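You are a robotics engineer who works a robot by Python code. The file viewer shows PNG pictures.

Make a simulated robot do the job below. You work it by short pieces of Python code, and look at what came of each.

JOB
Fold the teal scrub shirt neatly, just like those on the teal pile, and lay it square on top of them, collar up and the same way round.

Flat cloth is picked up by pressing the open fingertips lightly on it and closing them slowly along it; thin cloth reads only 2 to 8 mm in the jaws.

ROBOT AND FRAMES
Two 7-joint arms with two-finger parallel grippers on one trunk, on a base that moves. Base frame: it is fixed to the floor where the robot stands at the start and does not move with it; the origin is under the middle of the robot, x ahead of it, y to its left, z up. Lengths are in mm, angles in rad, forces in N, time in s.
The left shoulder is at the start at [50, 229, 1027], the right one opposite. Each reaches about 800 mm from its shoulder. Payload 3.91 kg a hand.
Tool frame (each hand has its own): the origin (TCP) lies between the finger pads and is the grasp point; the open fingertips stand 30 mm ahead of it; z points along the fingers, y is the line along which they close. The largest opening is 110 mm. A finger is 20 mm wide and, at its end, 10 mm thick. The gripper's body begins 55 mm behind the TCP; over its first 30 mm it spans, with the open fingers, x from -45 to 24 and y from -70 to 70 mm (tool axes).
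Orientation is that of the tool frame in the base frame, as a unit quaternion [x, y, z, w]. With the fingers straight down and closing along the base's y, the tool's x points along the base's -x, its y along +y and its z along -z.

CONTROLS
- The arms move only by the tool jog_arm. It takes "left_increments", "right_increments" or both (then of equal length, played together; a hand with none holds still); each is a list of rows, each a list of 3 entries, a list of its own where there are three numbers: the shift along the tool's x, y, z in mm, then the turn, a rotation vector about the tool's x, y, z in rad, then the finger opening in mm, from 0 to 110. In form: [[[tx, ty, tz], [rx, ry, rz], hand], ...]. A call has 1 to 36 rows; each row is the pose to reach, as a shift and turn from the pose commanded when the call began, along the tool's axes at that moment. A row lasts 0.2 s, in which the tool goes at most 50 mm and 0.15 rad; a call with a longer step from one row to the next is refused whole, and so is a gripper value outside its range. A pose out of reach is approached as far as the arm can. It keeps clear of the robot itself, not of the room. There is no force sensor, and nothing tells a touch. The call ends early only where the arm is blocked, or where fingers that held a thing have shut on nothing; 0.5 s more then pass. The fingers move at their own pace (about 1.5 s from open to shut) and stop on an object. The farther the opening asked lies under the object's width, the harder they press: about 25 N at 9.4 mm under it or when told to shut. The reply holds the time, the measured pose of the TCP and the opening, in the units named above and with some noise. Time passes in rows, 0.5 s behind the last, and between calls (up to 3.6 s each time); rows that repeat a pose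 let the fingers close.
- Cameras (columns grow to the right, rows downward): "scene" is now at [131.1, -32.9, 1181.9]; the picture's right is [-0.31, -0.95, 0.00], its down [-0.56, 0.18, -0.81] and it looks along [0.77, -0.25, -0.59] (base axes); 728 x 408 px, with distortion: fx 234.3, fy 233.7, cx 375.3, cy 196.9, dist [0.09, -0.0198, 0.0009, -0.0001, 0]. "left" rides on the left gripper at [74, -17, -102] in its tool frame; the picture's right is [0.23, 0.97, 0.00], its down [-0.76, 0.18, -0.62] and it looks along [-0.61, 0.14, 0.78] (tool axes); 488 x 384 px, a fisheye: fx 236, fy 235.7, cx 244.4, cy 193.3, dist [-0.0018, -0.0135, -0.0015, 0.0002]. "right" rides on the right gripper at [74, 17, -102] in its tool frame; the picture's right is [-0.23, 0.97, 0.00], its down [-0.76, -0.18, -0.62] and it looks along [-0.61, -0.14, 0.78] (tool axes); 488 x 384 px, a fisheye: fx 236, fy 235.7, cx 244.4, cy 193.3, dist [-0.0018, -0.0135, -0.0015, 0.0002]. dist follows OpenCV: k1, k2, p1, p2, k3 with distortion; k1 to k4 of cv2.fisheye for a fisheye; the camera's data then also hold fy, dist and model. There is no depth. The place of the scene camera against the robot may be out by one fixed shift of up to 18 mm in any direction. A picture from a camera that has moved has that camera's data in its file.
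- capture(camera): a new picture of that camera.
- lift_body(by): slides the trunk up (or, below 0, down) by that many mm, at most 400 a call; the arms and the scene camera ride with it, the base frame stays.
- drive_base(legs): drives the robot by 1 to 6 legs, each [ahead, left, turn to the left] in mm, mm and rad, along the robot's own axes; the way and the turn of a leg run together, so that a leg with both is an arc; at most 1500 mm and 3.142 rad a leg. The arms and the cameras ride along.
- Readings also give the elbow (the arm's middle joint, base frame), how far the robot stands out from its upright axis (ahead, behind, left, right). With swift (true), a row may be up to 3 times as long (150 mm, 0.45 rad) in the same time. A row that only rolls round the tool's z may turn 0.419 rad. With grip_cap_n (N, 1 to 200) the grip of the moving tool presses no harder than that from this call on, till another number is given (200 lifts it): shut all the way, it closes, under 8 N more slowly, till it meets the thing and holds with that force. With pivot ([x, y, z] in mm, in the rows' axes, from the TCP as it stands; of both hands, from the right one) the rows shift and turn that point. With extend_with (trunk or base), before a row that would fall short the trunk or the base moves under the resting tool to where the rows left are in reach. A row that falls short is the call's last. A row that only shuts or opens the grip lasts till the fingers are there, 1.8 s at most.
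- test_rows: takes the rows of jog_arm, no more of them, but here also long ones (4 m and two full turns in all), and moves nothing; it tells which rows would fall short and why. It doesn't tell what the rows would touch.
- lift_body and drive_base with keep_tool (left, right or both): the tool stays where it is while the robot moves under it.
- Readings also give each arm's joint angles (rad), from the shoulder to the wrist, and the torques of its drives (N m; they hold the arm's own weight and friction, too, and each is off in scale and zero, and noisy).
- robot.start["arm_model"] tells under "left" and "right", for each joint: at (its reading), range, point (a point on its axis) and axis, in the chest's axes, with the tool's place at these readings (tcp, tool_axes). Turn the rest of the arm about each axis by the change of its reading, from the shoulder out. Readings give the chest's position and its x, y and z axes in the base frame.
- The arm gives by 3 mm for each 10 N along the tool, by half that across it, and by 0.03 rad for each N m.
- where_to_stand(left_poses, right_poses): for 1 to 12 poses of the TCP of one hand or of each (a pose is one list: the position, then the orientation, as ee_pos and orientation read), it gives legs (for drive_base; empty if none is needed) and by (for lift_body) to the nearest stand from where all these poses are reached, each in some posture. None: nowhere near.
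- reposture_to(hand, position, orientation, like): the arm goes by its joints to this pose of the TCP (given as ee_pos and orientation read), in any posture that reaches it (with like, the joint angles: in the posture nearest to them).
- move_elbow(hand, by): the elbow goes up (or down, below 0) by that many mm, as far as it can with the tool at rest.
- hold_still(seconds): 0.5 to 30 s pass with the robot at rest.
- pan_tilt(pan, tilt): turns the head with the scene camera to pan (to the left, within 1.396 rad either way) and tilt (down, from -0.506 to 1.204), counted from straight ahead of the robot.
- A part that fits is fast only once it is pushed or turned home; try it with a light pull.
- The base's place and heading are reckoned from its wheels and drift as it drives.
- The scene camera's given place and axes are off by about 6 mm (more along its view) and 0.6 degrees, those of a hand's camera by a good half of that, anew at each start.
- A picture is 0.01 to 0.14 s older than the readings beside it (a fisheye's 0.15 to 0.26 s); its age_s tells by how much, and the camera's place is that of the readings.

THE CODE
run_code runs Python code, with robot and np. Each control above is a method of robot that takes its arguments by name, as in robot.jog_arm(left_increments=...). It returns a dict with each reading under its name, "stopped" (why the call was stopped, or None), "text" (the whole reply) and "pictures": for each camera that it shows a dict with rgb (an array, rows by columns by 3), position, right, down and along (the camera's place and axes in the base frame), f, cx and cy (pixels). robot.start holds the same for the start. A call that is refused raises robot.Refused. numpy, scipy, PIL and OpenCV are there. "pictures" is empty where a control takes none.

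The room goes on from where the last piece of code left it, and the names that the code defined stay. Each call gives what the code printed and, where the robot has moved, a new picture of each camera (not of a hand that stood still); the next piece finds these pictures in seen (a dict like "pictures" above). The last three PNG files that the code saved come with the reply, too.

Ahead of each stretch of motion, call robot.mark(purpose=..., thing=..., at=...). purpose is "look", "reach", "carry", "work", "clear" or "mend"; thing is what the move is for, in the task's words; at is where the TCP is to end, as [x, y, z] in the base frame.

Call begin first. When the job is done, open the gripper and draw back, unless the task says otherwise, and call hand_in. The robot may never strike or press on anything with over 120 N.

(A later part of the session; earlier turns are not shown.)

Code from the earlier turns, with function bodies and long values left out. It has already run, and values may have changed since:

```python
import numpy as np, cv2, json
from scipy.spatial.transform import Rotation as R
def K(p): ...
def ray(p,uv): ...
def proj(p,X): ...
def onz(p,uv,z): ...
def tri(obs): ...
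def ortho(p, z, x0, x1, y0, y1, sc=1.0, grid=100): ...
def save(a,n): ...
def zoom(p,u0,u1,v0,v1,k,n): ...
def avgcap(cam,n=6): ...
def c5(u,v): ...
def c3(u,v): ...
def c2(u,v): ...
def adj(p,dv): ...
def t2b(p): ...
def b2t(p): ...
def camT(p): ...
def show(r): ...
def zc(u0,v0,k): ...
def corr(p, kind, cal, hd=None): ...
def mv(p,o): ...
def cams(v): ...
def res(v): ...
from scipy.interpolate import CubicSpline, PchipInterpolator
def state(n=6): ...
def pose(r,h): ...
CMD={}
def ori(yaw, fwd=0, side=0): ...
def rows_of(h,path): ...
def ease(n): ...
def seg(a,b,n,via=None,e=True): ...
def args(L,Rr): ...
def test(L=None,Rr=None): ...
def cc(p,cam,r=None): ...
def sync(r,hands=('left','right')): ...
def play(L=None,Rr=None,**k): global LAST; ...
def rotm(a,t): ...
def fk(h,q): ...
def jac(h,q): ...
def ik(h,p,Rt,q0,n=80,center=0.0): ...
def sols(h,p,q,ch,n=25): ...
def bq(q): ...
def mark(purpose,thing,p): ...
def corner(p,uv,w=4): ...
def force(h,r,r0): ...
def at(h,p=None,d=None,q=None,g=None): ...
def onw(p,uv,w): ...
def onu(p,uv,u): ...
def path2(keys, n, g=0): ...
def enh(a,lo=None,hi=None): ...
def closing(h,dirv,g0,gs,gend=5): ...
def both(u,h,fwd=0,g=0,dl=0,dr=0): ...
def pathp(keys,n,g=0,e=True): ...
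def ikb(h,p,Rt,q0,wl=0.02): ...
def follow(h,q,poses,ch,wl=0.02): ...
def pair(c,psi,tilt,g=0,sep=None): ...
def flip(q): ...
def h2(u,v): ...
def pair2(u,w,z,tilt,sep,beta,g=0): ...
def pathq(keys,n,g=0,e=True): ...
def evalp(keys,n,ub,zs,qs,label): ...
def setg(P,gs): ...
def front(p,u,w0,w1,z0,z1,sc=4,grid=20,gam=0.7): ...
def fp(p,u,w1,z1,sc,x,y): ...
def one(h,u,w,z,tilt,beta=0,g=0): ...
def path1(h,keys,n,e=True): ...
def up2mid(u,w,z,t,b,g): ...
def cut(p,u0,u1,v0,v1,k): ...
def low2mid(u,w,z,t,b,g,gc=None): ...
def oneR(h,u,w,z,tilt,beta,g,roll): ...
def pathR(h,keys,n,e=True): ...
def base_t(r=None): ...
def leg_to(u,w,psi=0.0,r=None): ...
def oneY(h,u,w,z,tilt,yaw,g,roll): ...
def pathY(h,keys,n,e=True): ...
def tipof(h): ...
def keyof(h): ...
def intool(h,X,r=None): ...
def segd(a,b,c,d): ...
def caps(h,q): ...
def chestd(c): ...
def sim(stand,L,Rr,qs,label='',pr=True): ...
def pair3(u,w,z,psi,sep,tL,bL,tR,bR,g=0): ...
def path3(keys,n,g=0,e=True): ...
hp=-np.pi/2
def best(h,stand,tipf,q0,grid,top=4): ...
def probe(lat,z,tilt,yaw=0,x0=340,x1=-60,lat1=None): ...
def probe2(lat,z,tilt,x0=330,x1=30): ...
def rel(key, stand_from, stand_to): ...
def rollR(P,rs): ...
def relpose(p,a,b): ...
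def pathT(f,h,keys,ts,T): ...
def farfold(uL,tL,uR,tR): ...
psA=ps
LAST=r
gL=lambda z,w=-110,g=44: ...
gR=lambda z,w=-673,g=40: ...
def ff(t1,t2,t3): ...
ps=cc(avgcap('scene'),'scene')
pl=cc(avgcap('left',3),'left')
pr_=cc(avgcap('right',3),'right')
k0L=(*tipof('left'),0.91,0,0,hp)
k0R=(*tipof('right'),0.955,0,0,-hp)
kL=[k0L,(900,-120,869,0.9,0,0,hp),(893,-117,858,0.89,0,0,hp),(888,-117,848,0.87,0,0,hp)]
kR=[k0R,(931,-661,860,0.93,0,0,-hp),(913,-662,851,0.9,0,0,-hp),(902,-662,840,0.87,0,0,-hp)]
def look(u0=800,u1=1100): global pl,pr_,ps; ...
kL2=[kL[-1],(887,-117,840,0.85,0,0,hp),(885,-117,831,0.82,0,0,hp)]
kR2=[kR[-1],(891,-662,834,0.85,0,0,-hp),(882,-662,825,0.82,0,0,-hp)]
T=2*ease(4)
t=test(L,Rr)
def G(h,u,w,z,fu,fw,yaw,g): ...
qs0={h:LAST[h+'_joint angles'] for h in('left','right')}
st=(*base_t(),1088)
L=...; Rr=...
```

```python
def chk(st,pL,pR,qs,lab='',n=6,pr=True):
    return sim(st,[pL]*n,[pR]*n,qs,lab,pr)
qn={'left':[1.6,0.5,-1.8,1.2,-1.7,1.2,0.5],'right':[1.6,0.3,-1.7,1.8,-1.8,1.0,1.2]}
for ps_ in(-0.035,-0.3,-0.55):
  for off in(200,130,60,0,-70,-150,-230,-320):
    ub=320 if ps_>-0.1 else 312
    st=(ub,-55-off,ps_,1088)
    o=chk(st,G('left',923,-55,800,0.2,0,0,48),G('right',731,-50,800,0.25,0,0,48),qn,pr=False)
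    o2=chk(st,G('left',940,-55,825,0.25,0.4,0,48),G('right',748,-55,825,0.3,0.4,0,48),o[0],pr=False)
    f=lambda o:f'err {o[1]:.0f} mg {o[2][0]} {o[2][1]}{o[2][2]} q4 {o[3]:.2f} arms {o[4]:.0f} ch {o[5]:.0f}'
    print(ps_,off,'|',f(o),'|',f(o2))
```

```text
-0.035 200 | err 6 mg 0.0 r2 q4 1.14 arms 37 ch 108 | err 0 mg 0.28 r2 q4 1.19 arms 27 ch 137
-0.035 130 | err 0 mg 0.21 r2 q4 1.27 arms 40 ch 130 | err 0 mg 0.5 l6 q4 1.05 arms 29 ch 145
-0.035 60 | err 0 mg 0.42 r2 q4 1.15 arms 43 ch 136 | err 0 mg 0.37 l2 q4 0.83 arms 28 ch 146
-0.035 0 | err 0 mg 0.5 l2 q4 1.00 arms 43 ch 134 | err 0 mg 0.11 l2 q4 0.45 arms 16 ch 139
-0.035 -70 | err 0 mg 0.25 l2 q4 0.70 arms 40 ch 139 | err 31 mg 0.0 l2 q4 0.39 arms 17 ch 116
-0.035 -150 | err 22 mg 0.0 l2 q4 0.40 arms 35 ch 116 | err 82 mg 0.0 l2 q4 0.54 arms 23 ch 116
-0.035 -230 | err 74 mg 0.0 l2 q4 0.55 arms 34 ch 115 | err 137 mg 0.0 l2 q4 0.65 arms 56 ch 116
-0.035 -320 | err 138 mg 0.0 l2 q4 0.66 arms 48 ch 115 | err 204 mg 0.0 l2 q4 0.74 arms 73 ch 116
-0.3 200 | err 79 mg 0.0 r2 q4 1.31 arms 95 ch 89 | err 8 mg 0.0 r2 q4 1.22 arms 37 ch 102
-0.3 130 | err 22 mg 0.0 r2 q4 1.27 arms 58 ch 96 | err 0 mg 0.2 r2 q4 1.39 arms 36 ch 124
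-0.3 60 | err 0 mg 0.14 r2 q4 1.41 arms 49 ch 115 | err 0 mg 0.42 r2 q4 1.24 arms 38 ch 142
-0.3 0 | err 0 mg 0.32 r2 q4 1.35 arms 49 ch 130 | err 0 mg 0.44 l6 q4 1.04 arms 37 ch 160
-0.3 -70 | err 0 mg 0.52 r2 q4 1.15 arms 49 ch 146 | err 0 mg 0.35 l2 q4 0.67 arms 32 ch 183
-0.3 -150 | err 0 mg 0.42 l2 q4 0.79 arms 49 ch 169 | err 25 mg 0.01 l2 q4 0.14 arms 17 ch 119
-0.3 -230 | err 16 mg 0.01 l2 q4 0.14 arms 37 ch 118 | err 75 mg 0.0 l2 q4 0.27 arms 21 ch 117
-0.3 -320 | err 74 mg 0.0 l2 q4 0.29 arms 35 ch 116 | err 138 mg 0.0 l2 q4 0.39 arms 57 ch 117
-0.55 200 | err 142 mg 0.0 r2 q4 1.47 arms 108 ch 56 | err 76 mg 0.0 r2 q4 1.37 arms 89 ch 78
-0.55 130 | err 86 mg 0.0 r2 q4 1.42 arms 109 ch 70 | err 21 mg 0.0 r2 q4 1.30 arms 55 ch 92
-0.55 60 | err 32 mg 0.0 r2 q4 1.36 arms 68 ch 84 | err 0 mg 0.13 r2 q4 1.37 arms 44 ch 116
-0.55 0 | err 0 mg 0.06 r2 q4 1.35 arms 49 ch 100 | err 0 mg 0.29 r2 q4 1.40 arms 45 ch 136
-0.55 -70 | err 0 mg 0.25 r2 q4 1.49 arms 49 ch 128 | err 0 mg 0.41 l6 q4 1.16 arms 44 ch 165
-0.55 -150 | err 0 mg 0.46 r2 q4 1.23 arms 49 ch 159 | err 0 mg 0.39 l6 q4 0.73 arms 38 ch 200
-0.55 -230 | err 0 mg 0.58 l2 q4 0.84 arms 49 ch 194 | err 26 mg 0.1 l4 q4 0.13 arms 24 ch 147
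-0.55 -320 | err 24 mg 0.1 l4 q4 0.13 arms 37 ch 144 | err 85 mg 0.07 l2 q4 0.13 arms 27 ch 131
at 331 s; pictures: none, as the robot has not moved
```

```python
def pathG(h,keys,ts,T):
    g=PchipInterpolator(np.array(ts,float),np.array(keys,float));return [G(h,*g(t)) for t in T]
stC=(327,-195,-0.034)
kL=[(885,-117,831,0.82,0,0,36),(885,-90,833,0.8,0,0,36),(893,-68,850,0.66,0,0,42),(912,-54,864,0.4,0,0,52),(922,-52,858,0.2,0,0,56)]
kR=[(882,-662,825,0.82,0,0,36),(879,-683,827,0.8,0,0,36),(862,-672,862,0.72,0,0,42),(795,-480,886,0.5,0,0,50),(727,-242,862,0.27,0,0,56)]
tb=[0,0.16,0.33,0.66,1];T=np.arange(1,21)/20
L=pathG('left',kL,tb,T);Rr=pathG('right',kR,tb,T)
print(max(np.linalg.norm(Rr[i][0]-Rr[i+1][0]) for i in range(19)))
o=sim((*base_t(),1088),L,Rr,qs0);t=test(L,Rr)
if 'every row' in t['text']:
    mark('reach','teal scrub shirt: corners of the collar end',L[-1][0])
    r=play(L,Rr);look(680,1020);print(leg_to(*stC))
```

```text
39.15502758249755
 err 0 mg (np.float64(0.19), 'r', 2, 19) q4min 1.31 arms 151 chest 124 zmin 855 [1.6, 0.9, -1.6, 1.3, -1.7, 1.4, 0.5] [1.7, -0.2, -1.7, 1.5, -1.7, 1.5, 1.7]
every row is in reach
stopped None t 336.0 base [264.2, -427.9, -0.179] chest [261.4, -426.2, 1087.8] out [660.0, 300.0, 520.0, 300.0]
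left [915.6 -51.9 887.9] z [ 0.2  -0.   -0.98] y [-0. -1.  0.] w 56.9 q [ 1.63  0.88 -1.71  1.3  -1.6   1.31  0.46] el [ 599.   61. 1097.]
right [ 718.  -241.7  898.3] z [ 0.26 -0.   -0.96] y [ 0. -1.  0.] w 55.4 q [ 1.48 -0.21 -1.51  1.45 -1.93  1.65  1.6 ] el [ 662. -542. 1063.]
[-2.724667893146129, 190.25201140190887, 0.0]
at 336 s; pictures: scene, right, left, b.png, c.png, a.png
```

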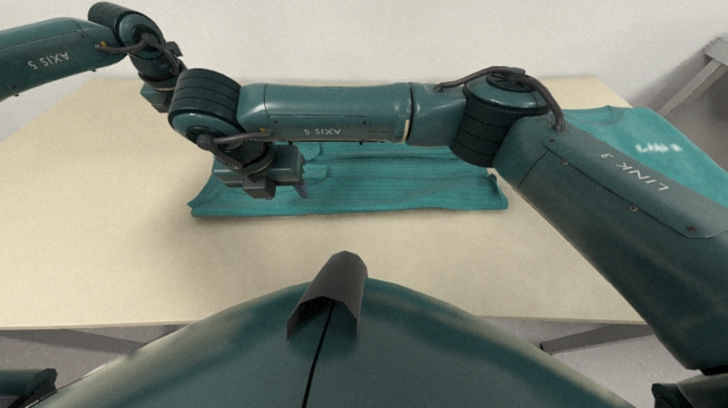

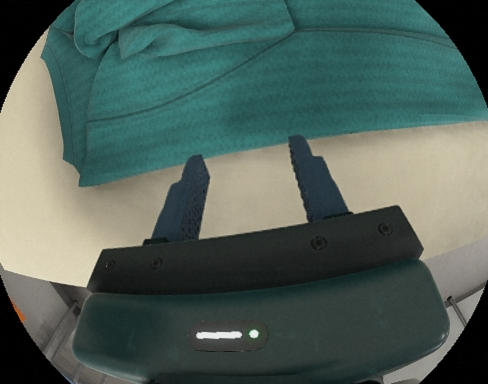

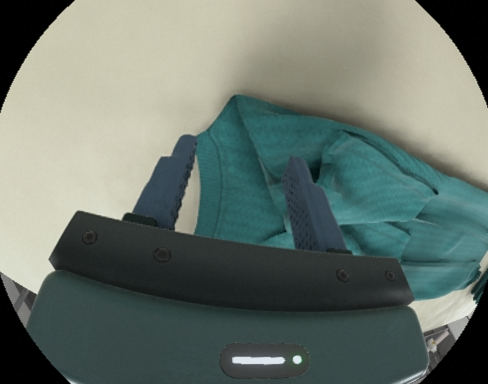

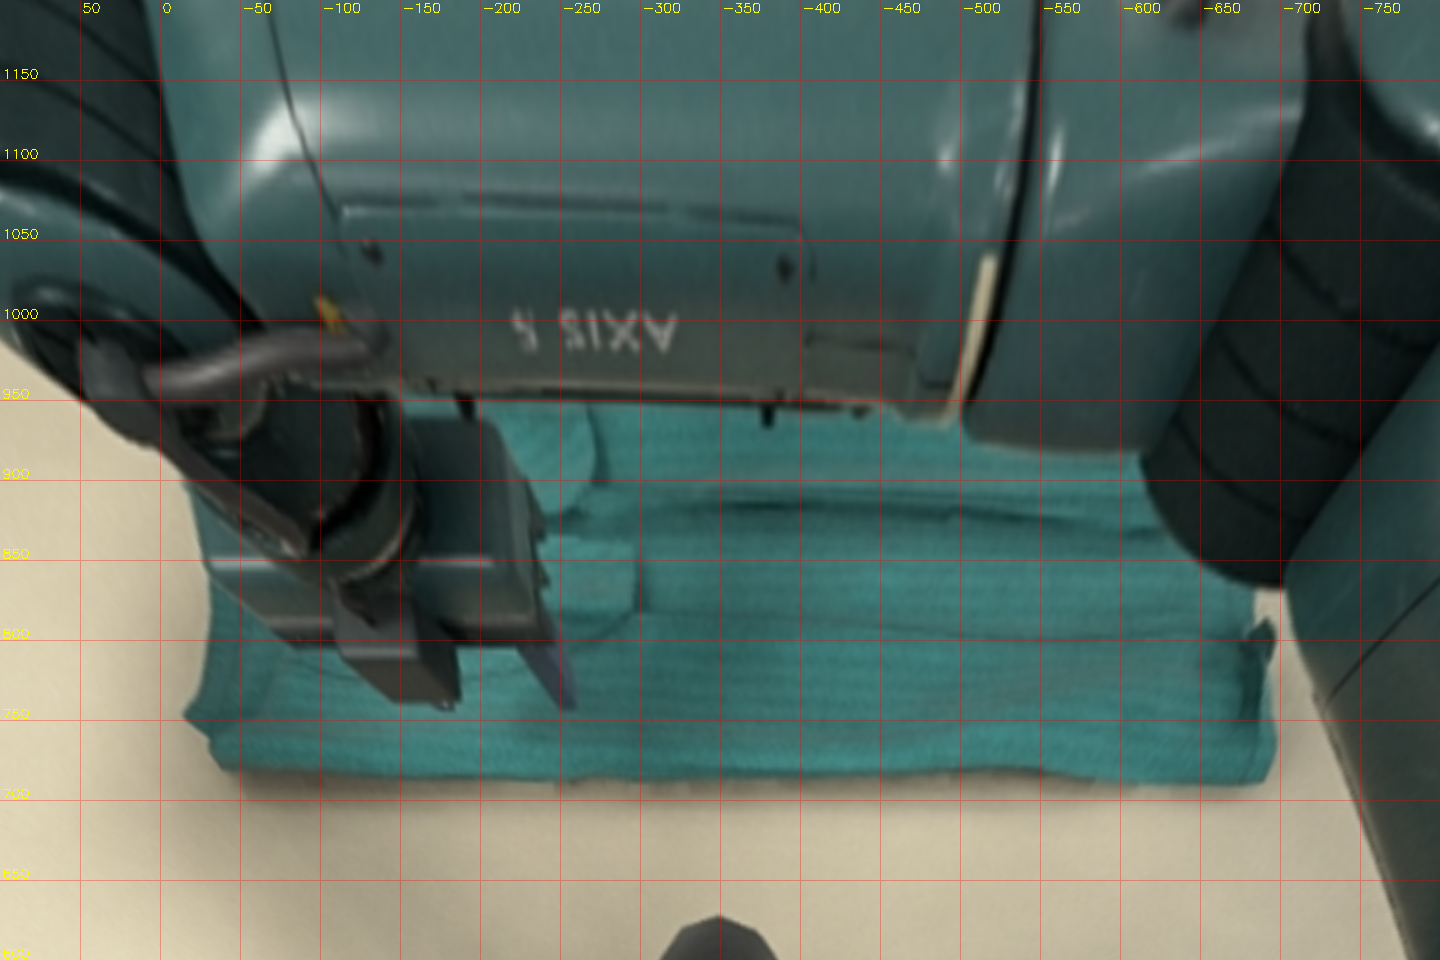

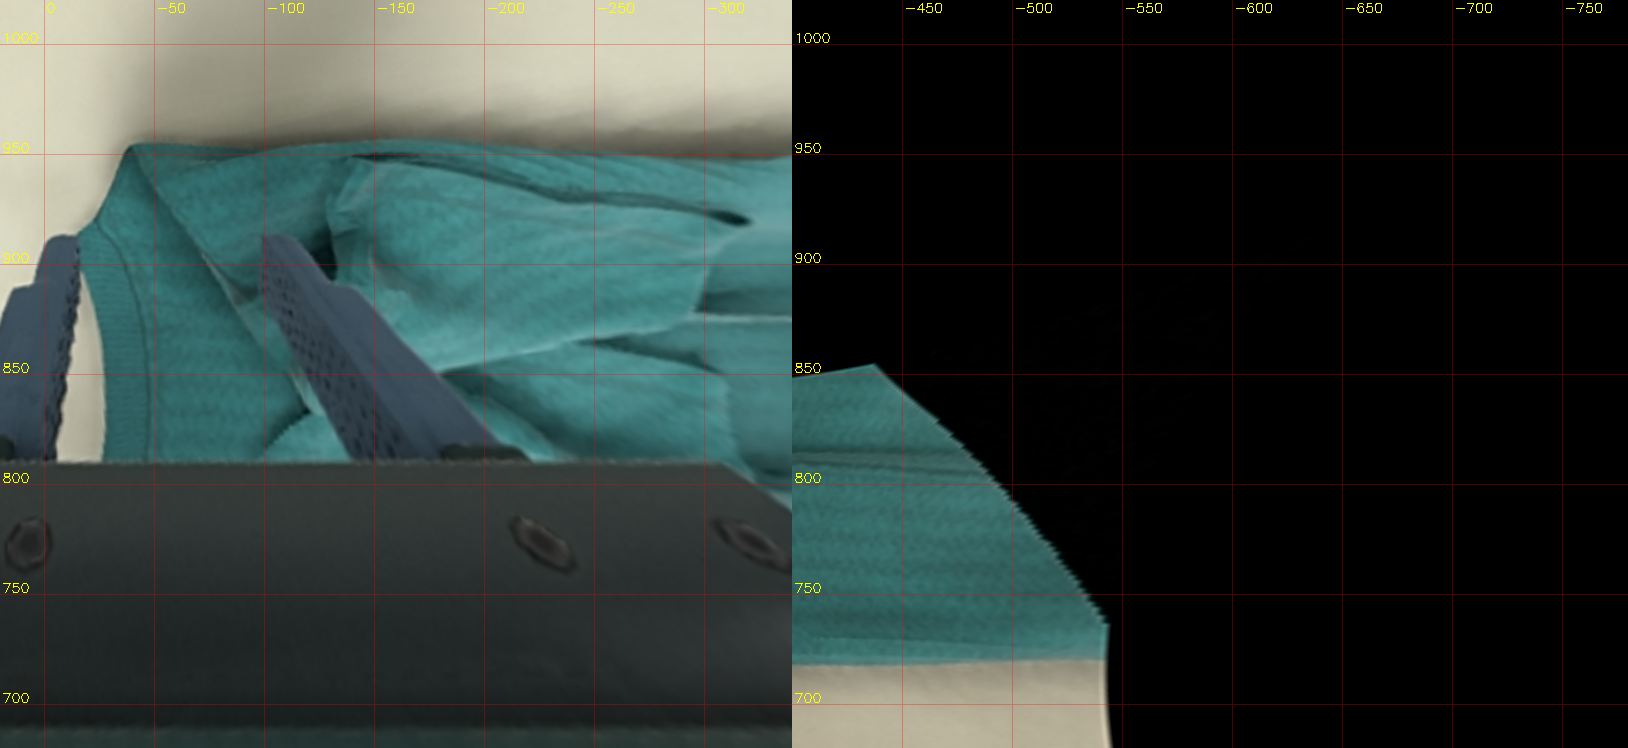

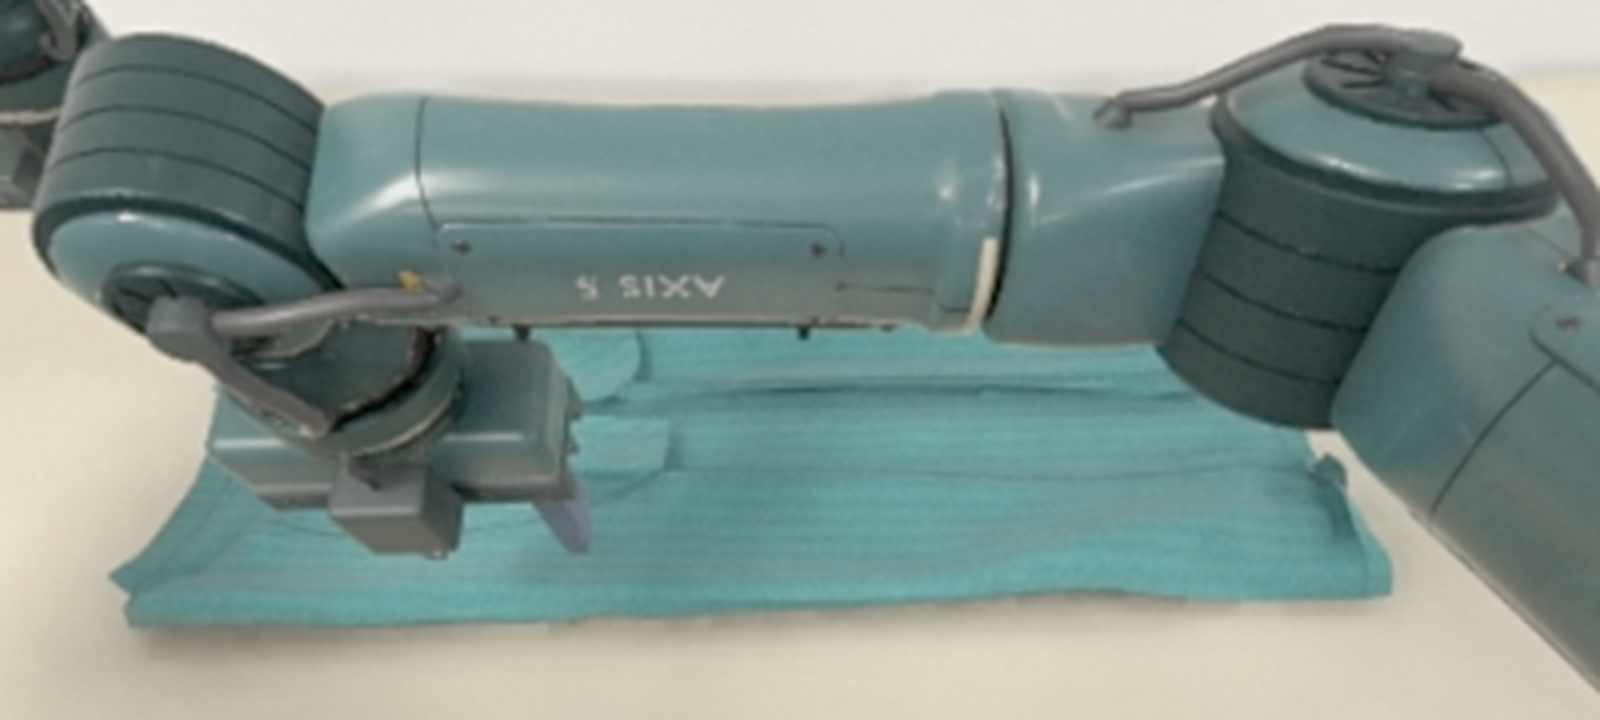

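```python
plB,prB=pl,pr_
mark('reach','teal scrub shirt: corners of the collar end',[724,-52,898])
r=robot.drive_base(legs=[leg_to(*stC)],keep_tool='left');LAST=r;sync(r);CMD['left'][2]=56;CMD['right'][2]=56;show(r);print(base_t(),r['text'][:300])
pl=cc(avgcap('left',4),'left');pr_=cc(avgcap('right',4),'right')
save(np.hstack([ortho(pl,804,670,1000,-260,30,2.7,50),ortho(pr_,811,670,1000,-260,30,2.7,50)]),'c.png')
save(ortho(prB,811,670,1000,-560,30,2.2,50),'b.png')
```

```text
stopped None t 340.4 base [292.3, -239.6, -0.195] chest [292.8, -236.7, 1090.5] out [660.0, 300.0, 440.0, 300.0]
left [916.6 -55.  888.3] z [ 0.2  -0.   -0.98] y [-0.01 -1.    0.  ] w 56.9 q [ 1.62  0.52 -1.71  1.34 -1.65  1.34  0.87] el [ 669.  159. 1103.]
right [723.2 -53.3 898.5] z [ 0.27 -0.   -0.96] y [-0.01 -1.    0.  ] w 55.4 q [ 1.48 -0.21 -1.52  1.45 -1.94  1.65  1.6 ] el [ 665. -353. 1064.]
(np.float64(323.85296244514313), np.float64(-194.85047784263892), -0.05000000000000002) time: 340.4
left_ee_pos: [899.0, -186.9, 888.3]
left_orientation: [0.992, -0.078, 0.1, 0.009]
left_gripper_width: 56.9
left_joint angles: [1.625, 0.524, -1.71, 1.344, -1.653, 1.339, 0.873]
left_joint torques: [16.47, -0.81, 5.97, -0.04, -0.34, -0.05, 0.08]
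left_elbow: [685.0, 61.0, 1103.1]
right_ee_
at 340 s; pictures: scene, right, left, c.png, b.png
```

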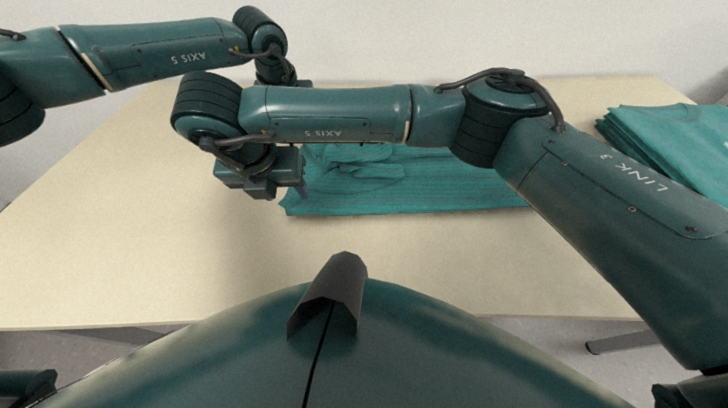

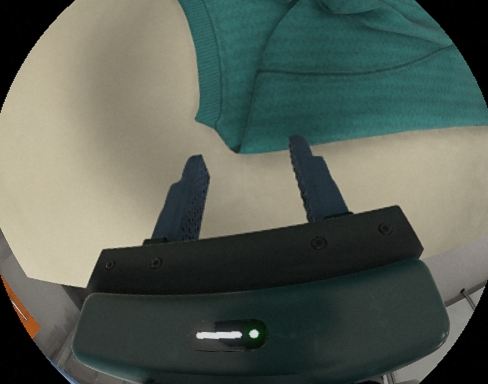

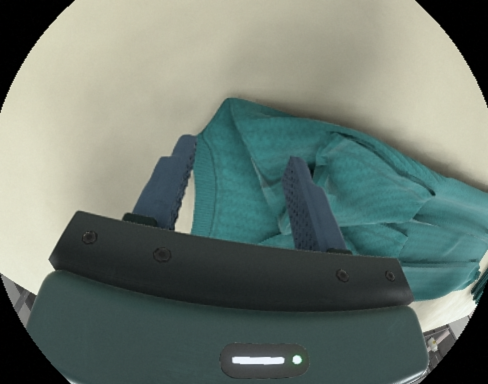

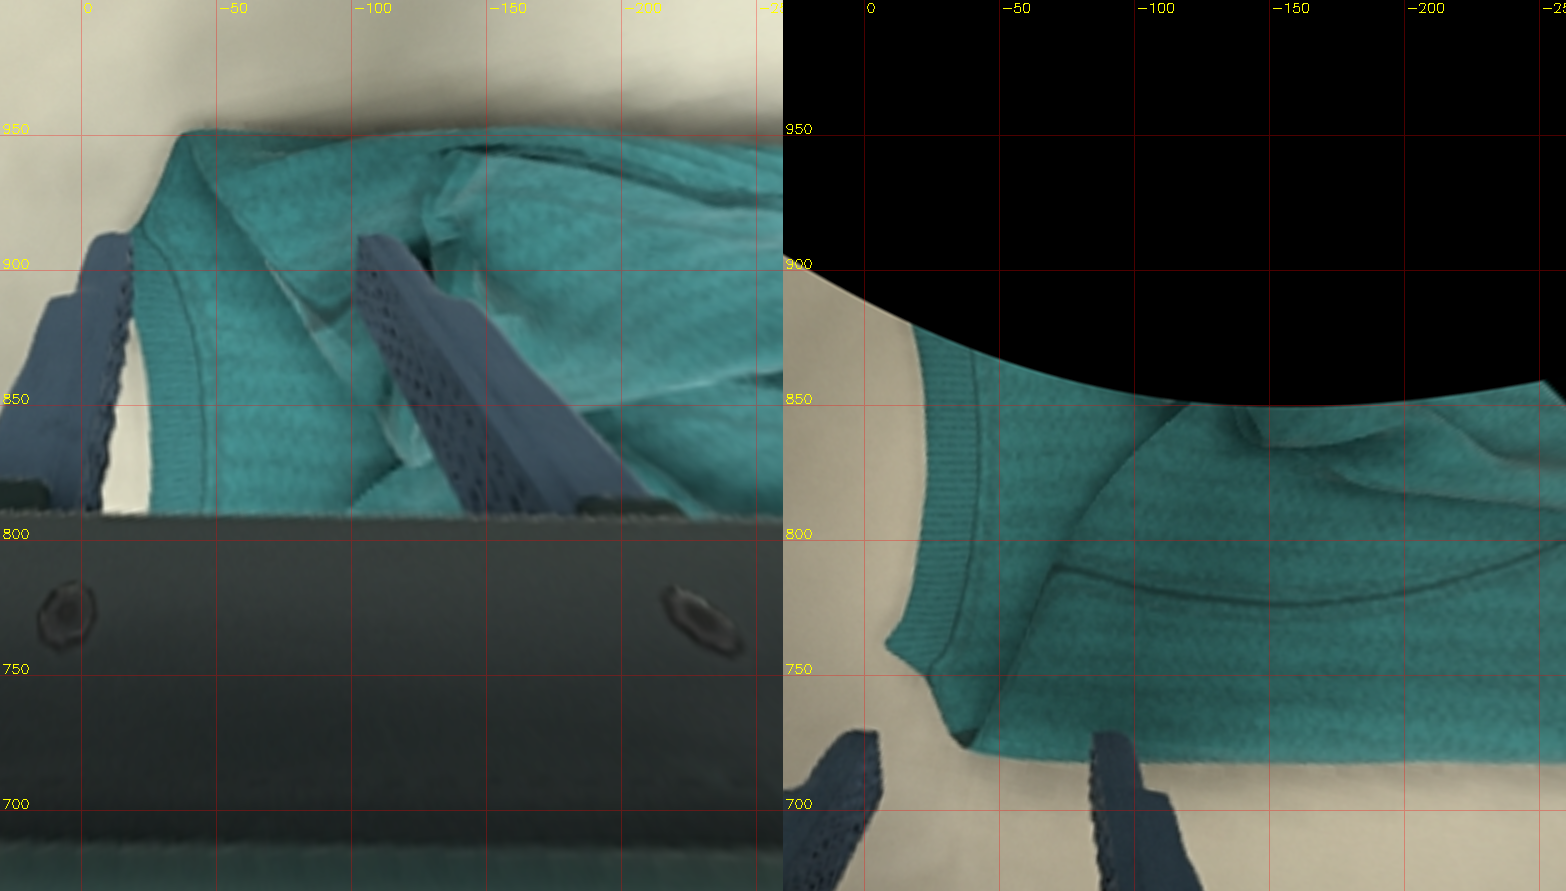

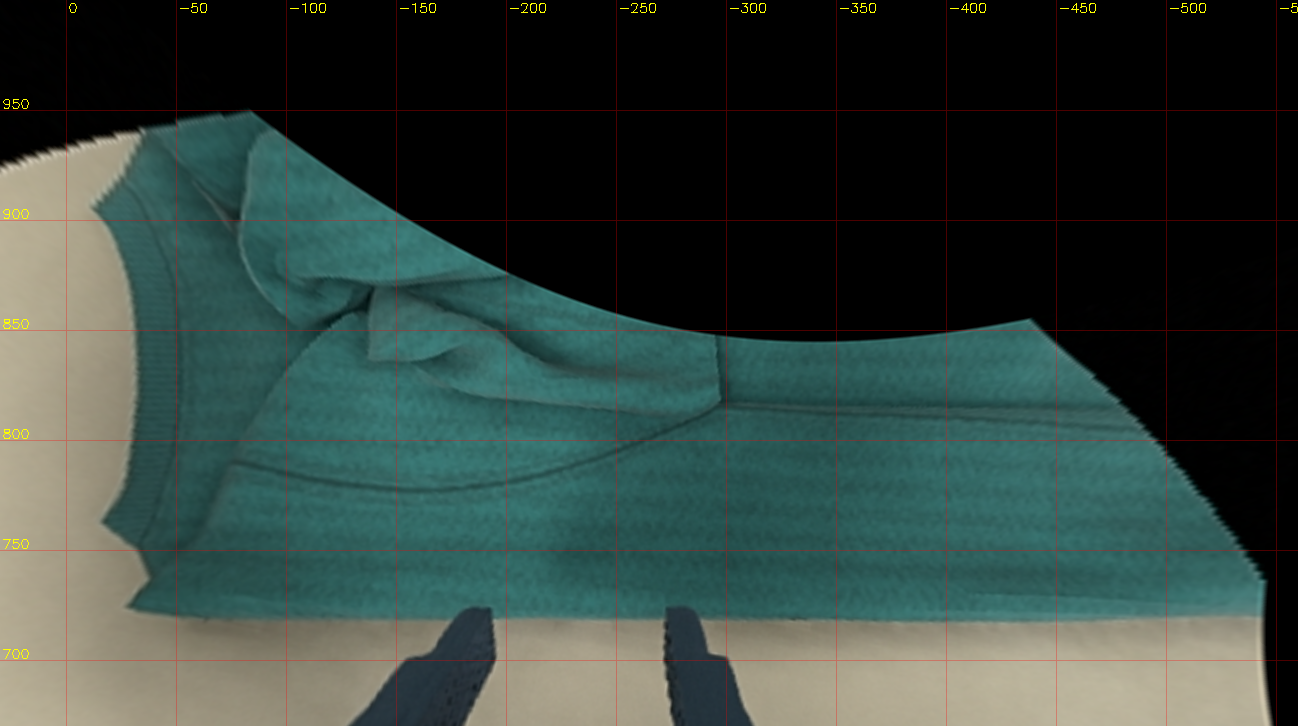

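```python
ps=cc(avgcap('scene',8),'scene')
save(np.hstack([cut(prB,30,330,0,200,3),cut(pl,180,480,80,280,3)]),'a.png')
save(cut(ps,270,470,130,230,8),'b.png')
save(ortho(psA,848,620,1100,-1220,-760,2.2,50),'c.png')
```

```text
at 340 s; pictures: a.png, b.png, c.png
```

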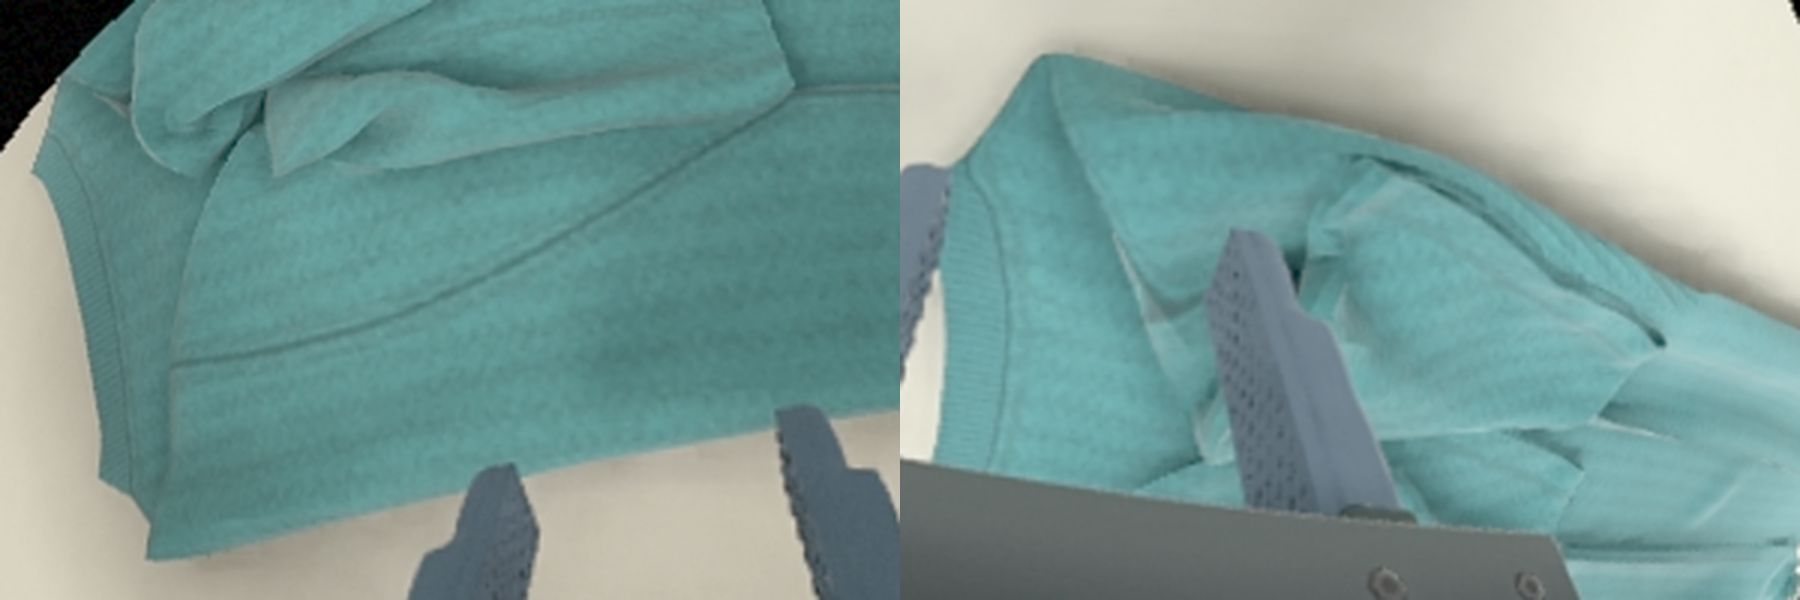

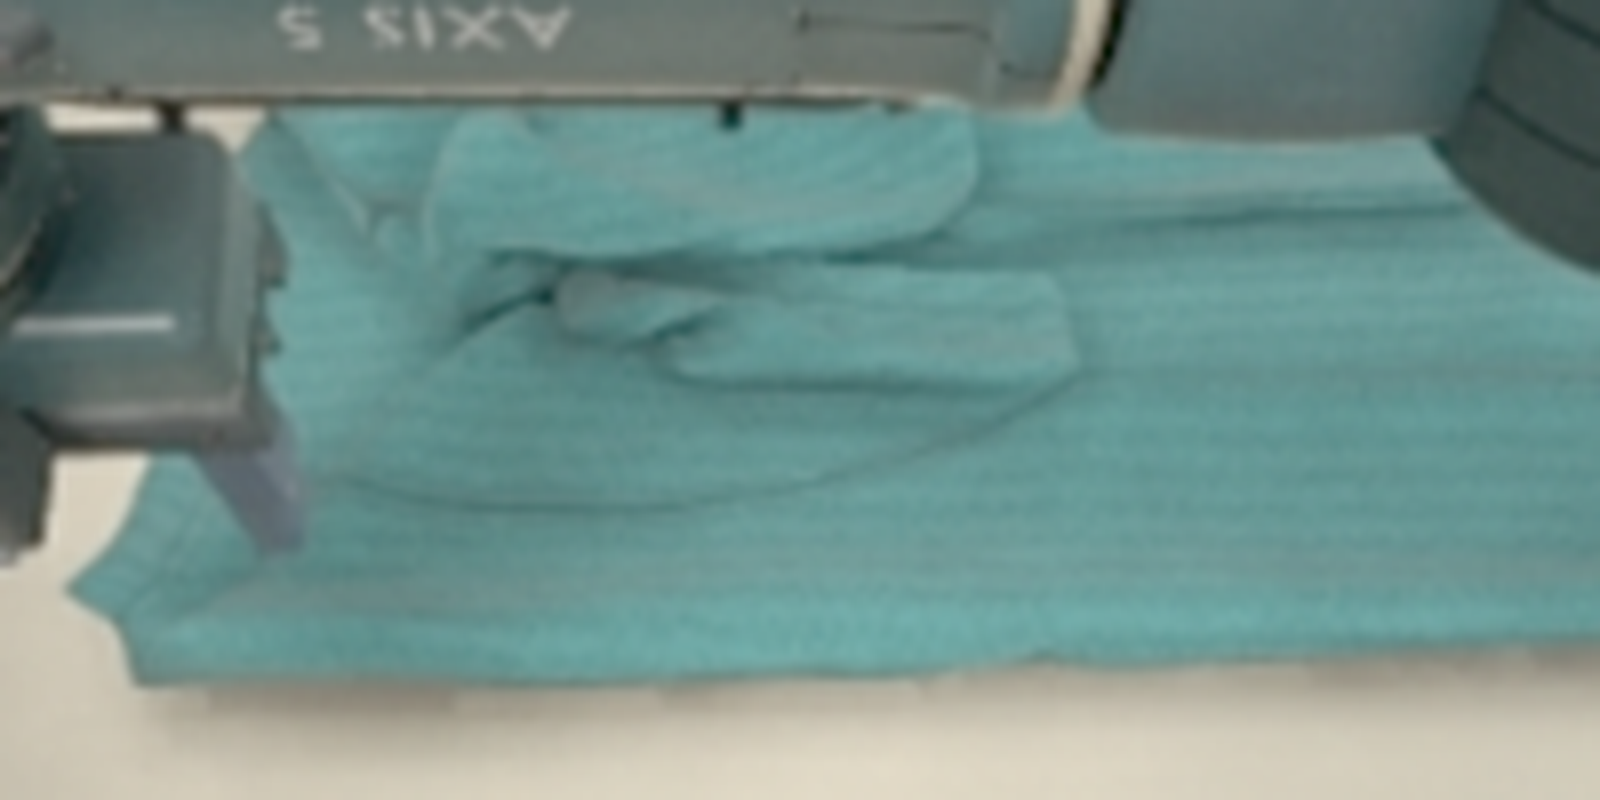

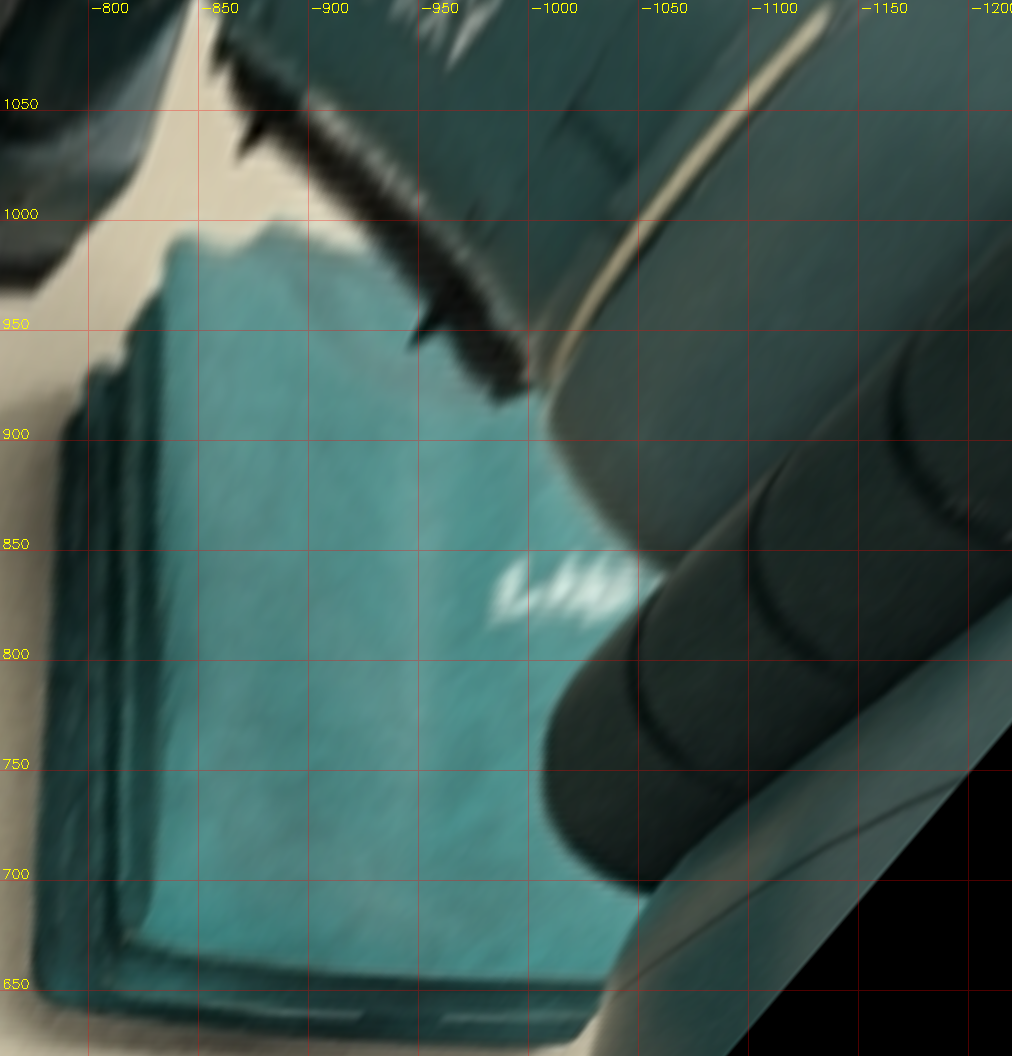

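```python
print(tipof('left'),tipof('right'))
kL=[(*tipof('left'),0.2,0,0,56),(912,-105,862,0.13,0,0,32),(903,-127,850,0.08,0,0,16),(891,-128,829,0.04,0,0,16),(879,-128,816,0.0,0,0,16)]
kR=[(*tipof('right'),0.27,0,0,56),(732,-52,850,0.32,0,0,56),(736,-51,838,0.36,0,0,56),(739,-50,828,0.38,0,0,56),(741,-50,822,0.38,0,0,56)]
tb=[0,0.3,0.52,0.78,1];T=np.arange(1,11)/10
L=pathG('left',kL,tb,T);Rr=pathG('right',kR,tb,T)
qs={h:LAST[h+'_joint angles'] for h in('left','right')};o=sim((*base_t(),1090),L,Rr,qs);t=test(L,Rr)
if 'every row' in t['text']:
    mark('work','teal scrub shirt: smooth the far sleeve',L[-1][0])
    r0=LAST;r=play(L,Rr);print(force('left',r,r0))
    pl=cc(avgcap('left',3),'left');pr_=cc(avgcap('right',3),'right');ps=cc(avgcap('scene',6),'scene')
    save(np.hstack([cut(pl,100,400,20,250,3),cut(pr_,100,400,0,230,3)]),'a.png');save(cut(ps,270,470,130,230,8),'b.png')
```

```text
[922.563 -55.179 858.905] [731.179 -53.365 862.285]
 err 0 mg (np.float64(0.17), 'r', 2, 9) q4min 1.21 arms 20 chest 116 zmin 873 [1.6, 0.3, -1.7, 1.2, -1.5, 1.4, 0.9] [1.5, -0.2, -1.7, 1.5, -2.0, 1.5, 1.7]
every row is in reach
stopped None t 342.7 base [292.3, -239.6, -0.195] chest [292.9, -237.0, 1090.5] out [650.0, 300.0, 380.0, 300.0]
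left [ 878.9 -128.3  845.8] z [-0.  0. -1.] y [ 0. -1. -0.] w 15.8 q [ 1.54  0.32 -1.7   1.22 -1.55  1.43  0.94] el [ 688.  100. 1078.]
right [730.  -50.5 856.9] z [ 0.37 -0.   -0.93] y [ 0. -1.  0.] w 55.4 q [ 1.43 -0.22 -1.63  1.46 -2.08  1.56  1.65] el [ 662. -350. 1048.]
[ 0.7  1.1 -0.4]
at 343 s; pictures: scene, right, left, a.png, b.png
```

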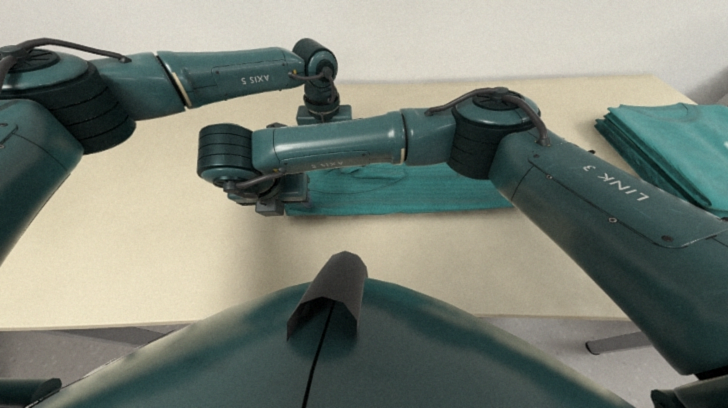

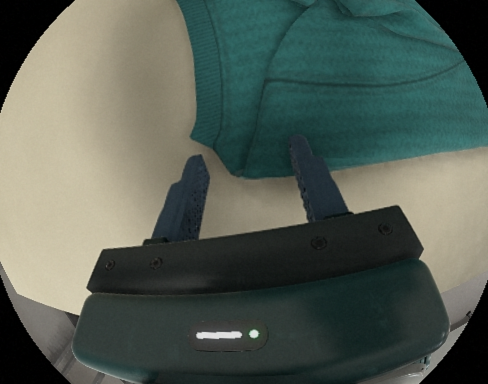

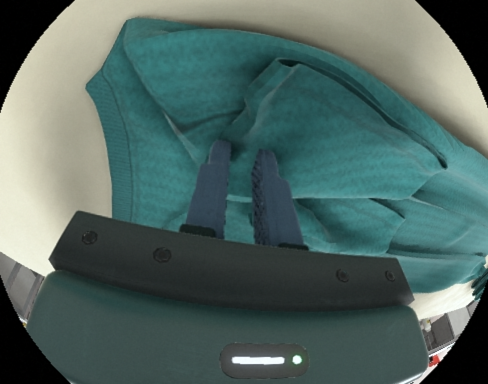

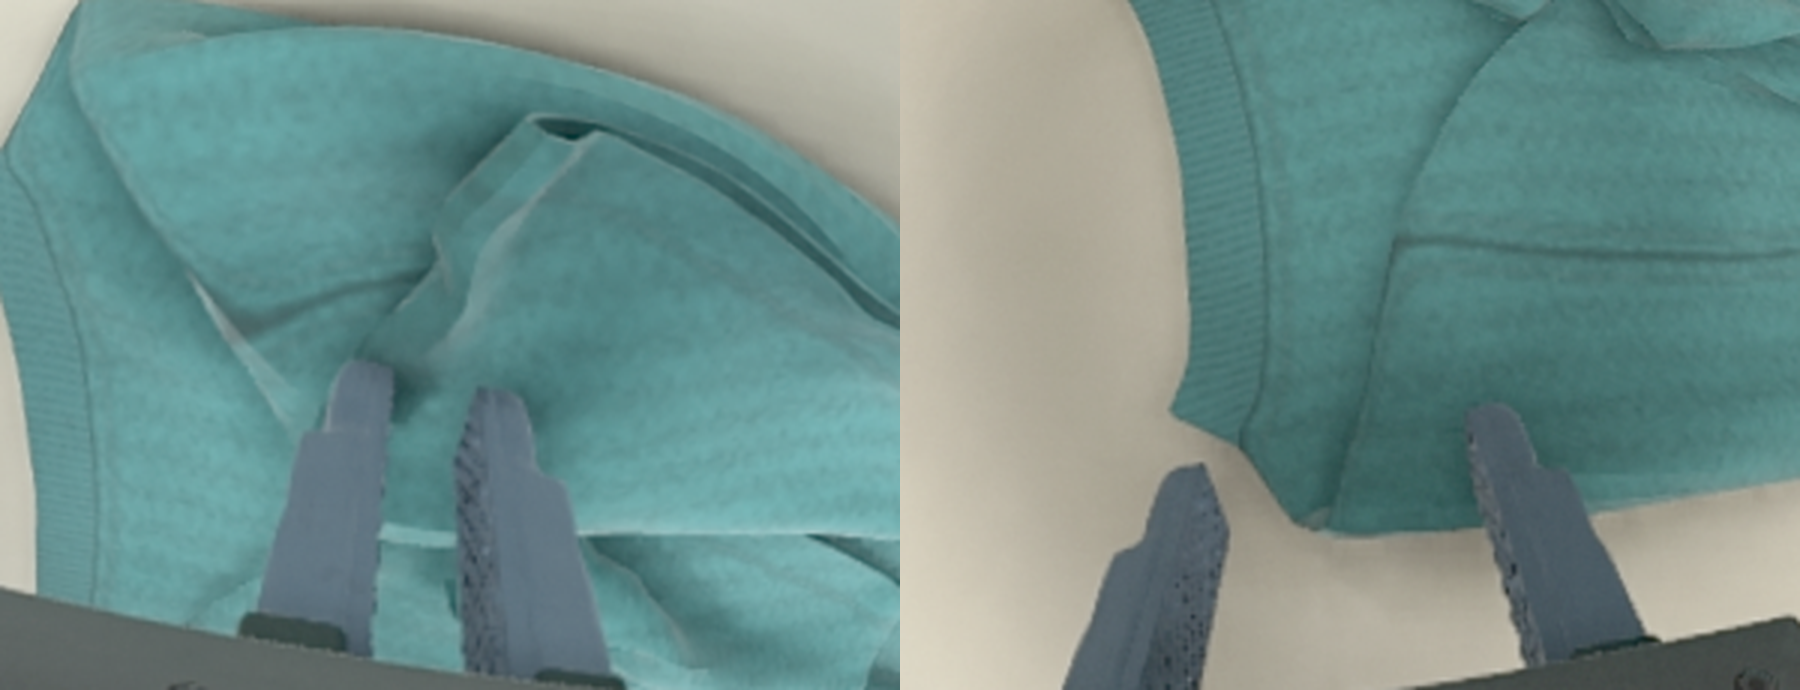

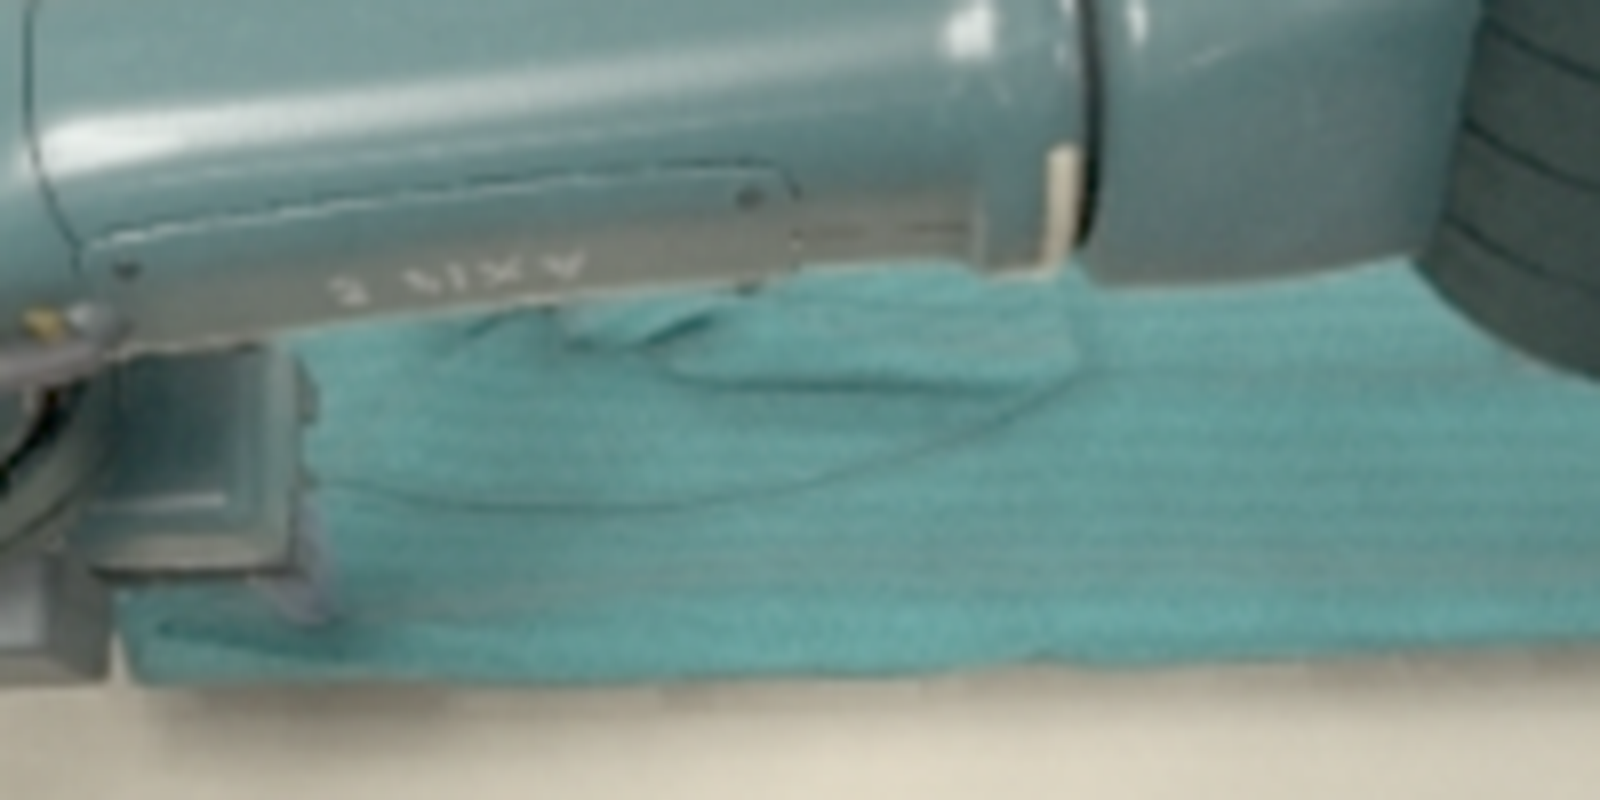

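```python
kL=[(879,-128,816,0.0,0,0,16),(879,-126,832,0.02,0,0,16),(900,-92,846,0.08,0,0,38),(924,-56,840,0.14,0,0,54),(930,-50,826,0.15,0,0,56)]
kR=[(741,-50,822,0.38,0,0,56),(741,-50,822,0.37,0,0,56),(742,-50,822,0.33,0,0,56),(742,-50,822,0.28,0,0,56),(742,-50,822,0.25,0,0,56)]
tb=[0,0.2,0.5,0.8,1];T=np.arange(1,10)/9
L=pathG('left',kL,tb,T);Rr=pathG('right',kR,tb,T)
qs={h:LAST[h+'_joint angles'] for h in('left','right')};o=sim((*base_t(),1090),L,Rr,qs);t=test(L,Rr)
if 'every row' in t['text']:
    mark('reach','teal scrub shirt: corners of the collar end',G('left',930,-50,800,0.15,0,0,56)[0])
    r0=play(L,Rr)
    pl=cc(avgcap('left',3),'left');pr_=cc(avgcap('right',3),'right');ps=cc(avgcap('scene',6),'scene')
    save(np.hstack([cut(pl,160,460,50,280,3),cut(pr_,100,400,0,230,3)]),'a.png')
    save(np.hstack([ortho(pl,804,670,1000,-260,30,2.7,50),ortho(pr_,811,670,1000,-260,30,2.7,50)]),'c.png')
```

```text
err 0 mg (np.float64(0.17), 'r', 2, 8) q4min 1.24 arms 24 chest 117 zmin 879 [1.6, 0.5, -1.7, 1.2, -1.6, 1.3, 0.8] [1.5, -0.2, -1.6, 1.4, -1.9, 1.5, 1.6]
every row is in reach
stopped None t 345.1 base [292.3, -239.6, -0.195] chest [292.9, -237.0, 1090.5] out [680.0, 300.0, 420.0, 300.0]
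left [924.9 -50.1 855.1] z [ 0.15  0.   -0.99] y [-0. -1. -0.] w 56.5 q [ 1.56  0.48 -1.7   1.23 -1.65  1.33  0.81] el [ 674.  147. 1083.]
right [734.5 -50.1 858.5] z [ 0.25 -0.   -0.97] y [-0. -1.  0.] w 55.4 q [ 1.42 -0.22 -1.57  1.37 -1.97  1.57  1.55] el [ 661. -349. 1046.]
at 345 s; pictures: scene, right, left, a.png, c.png
```

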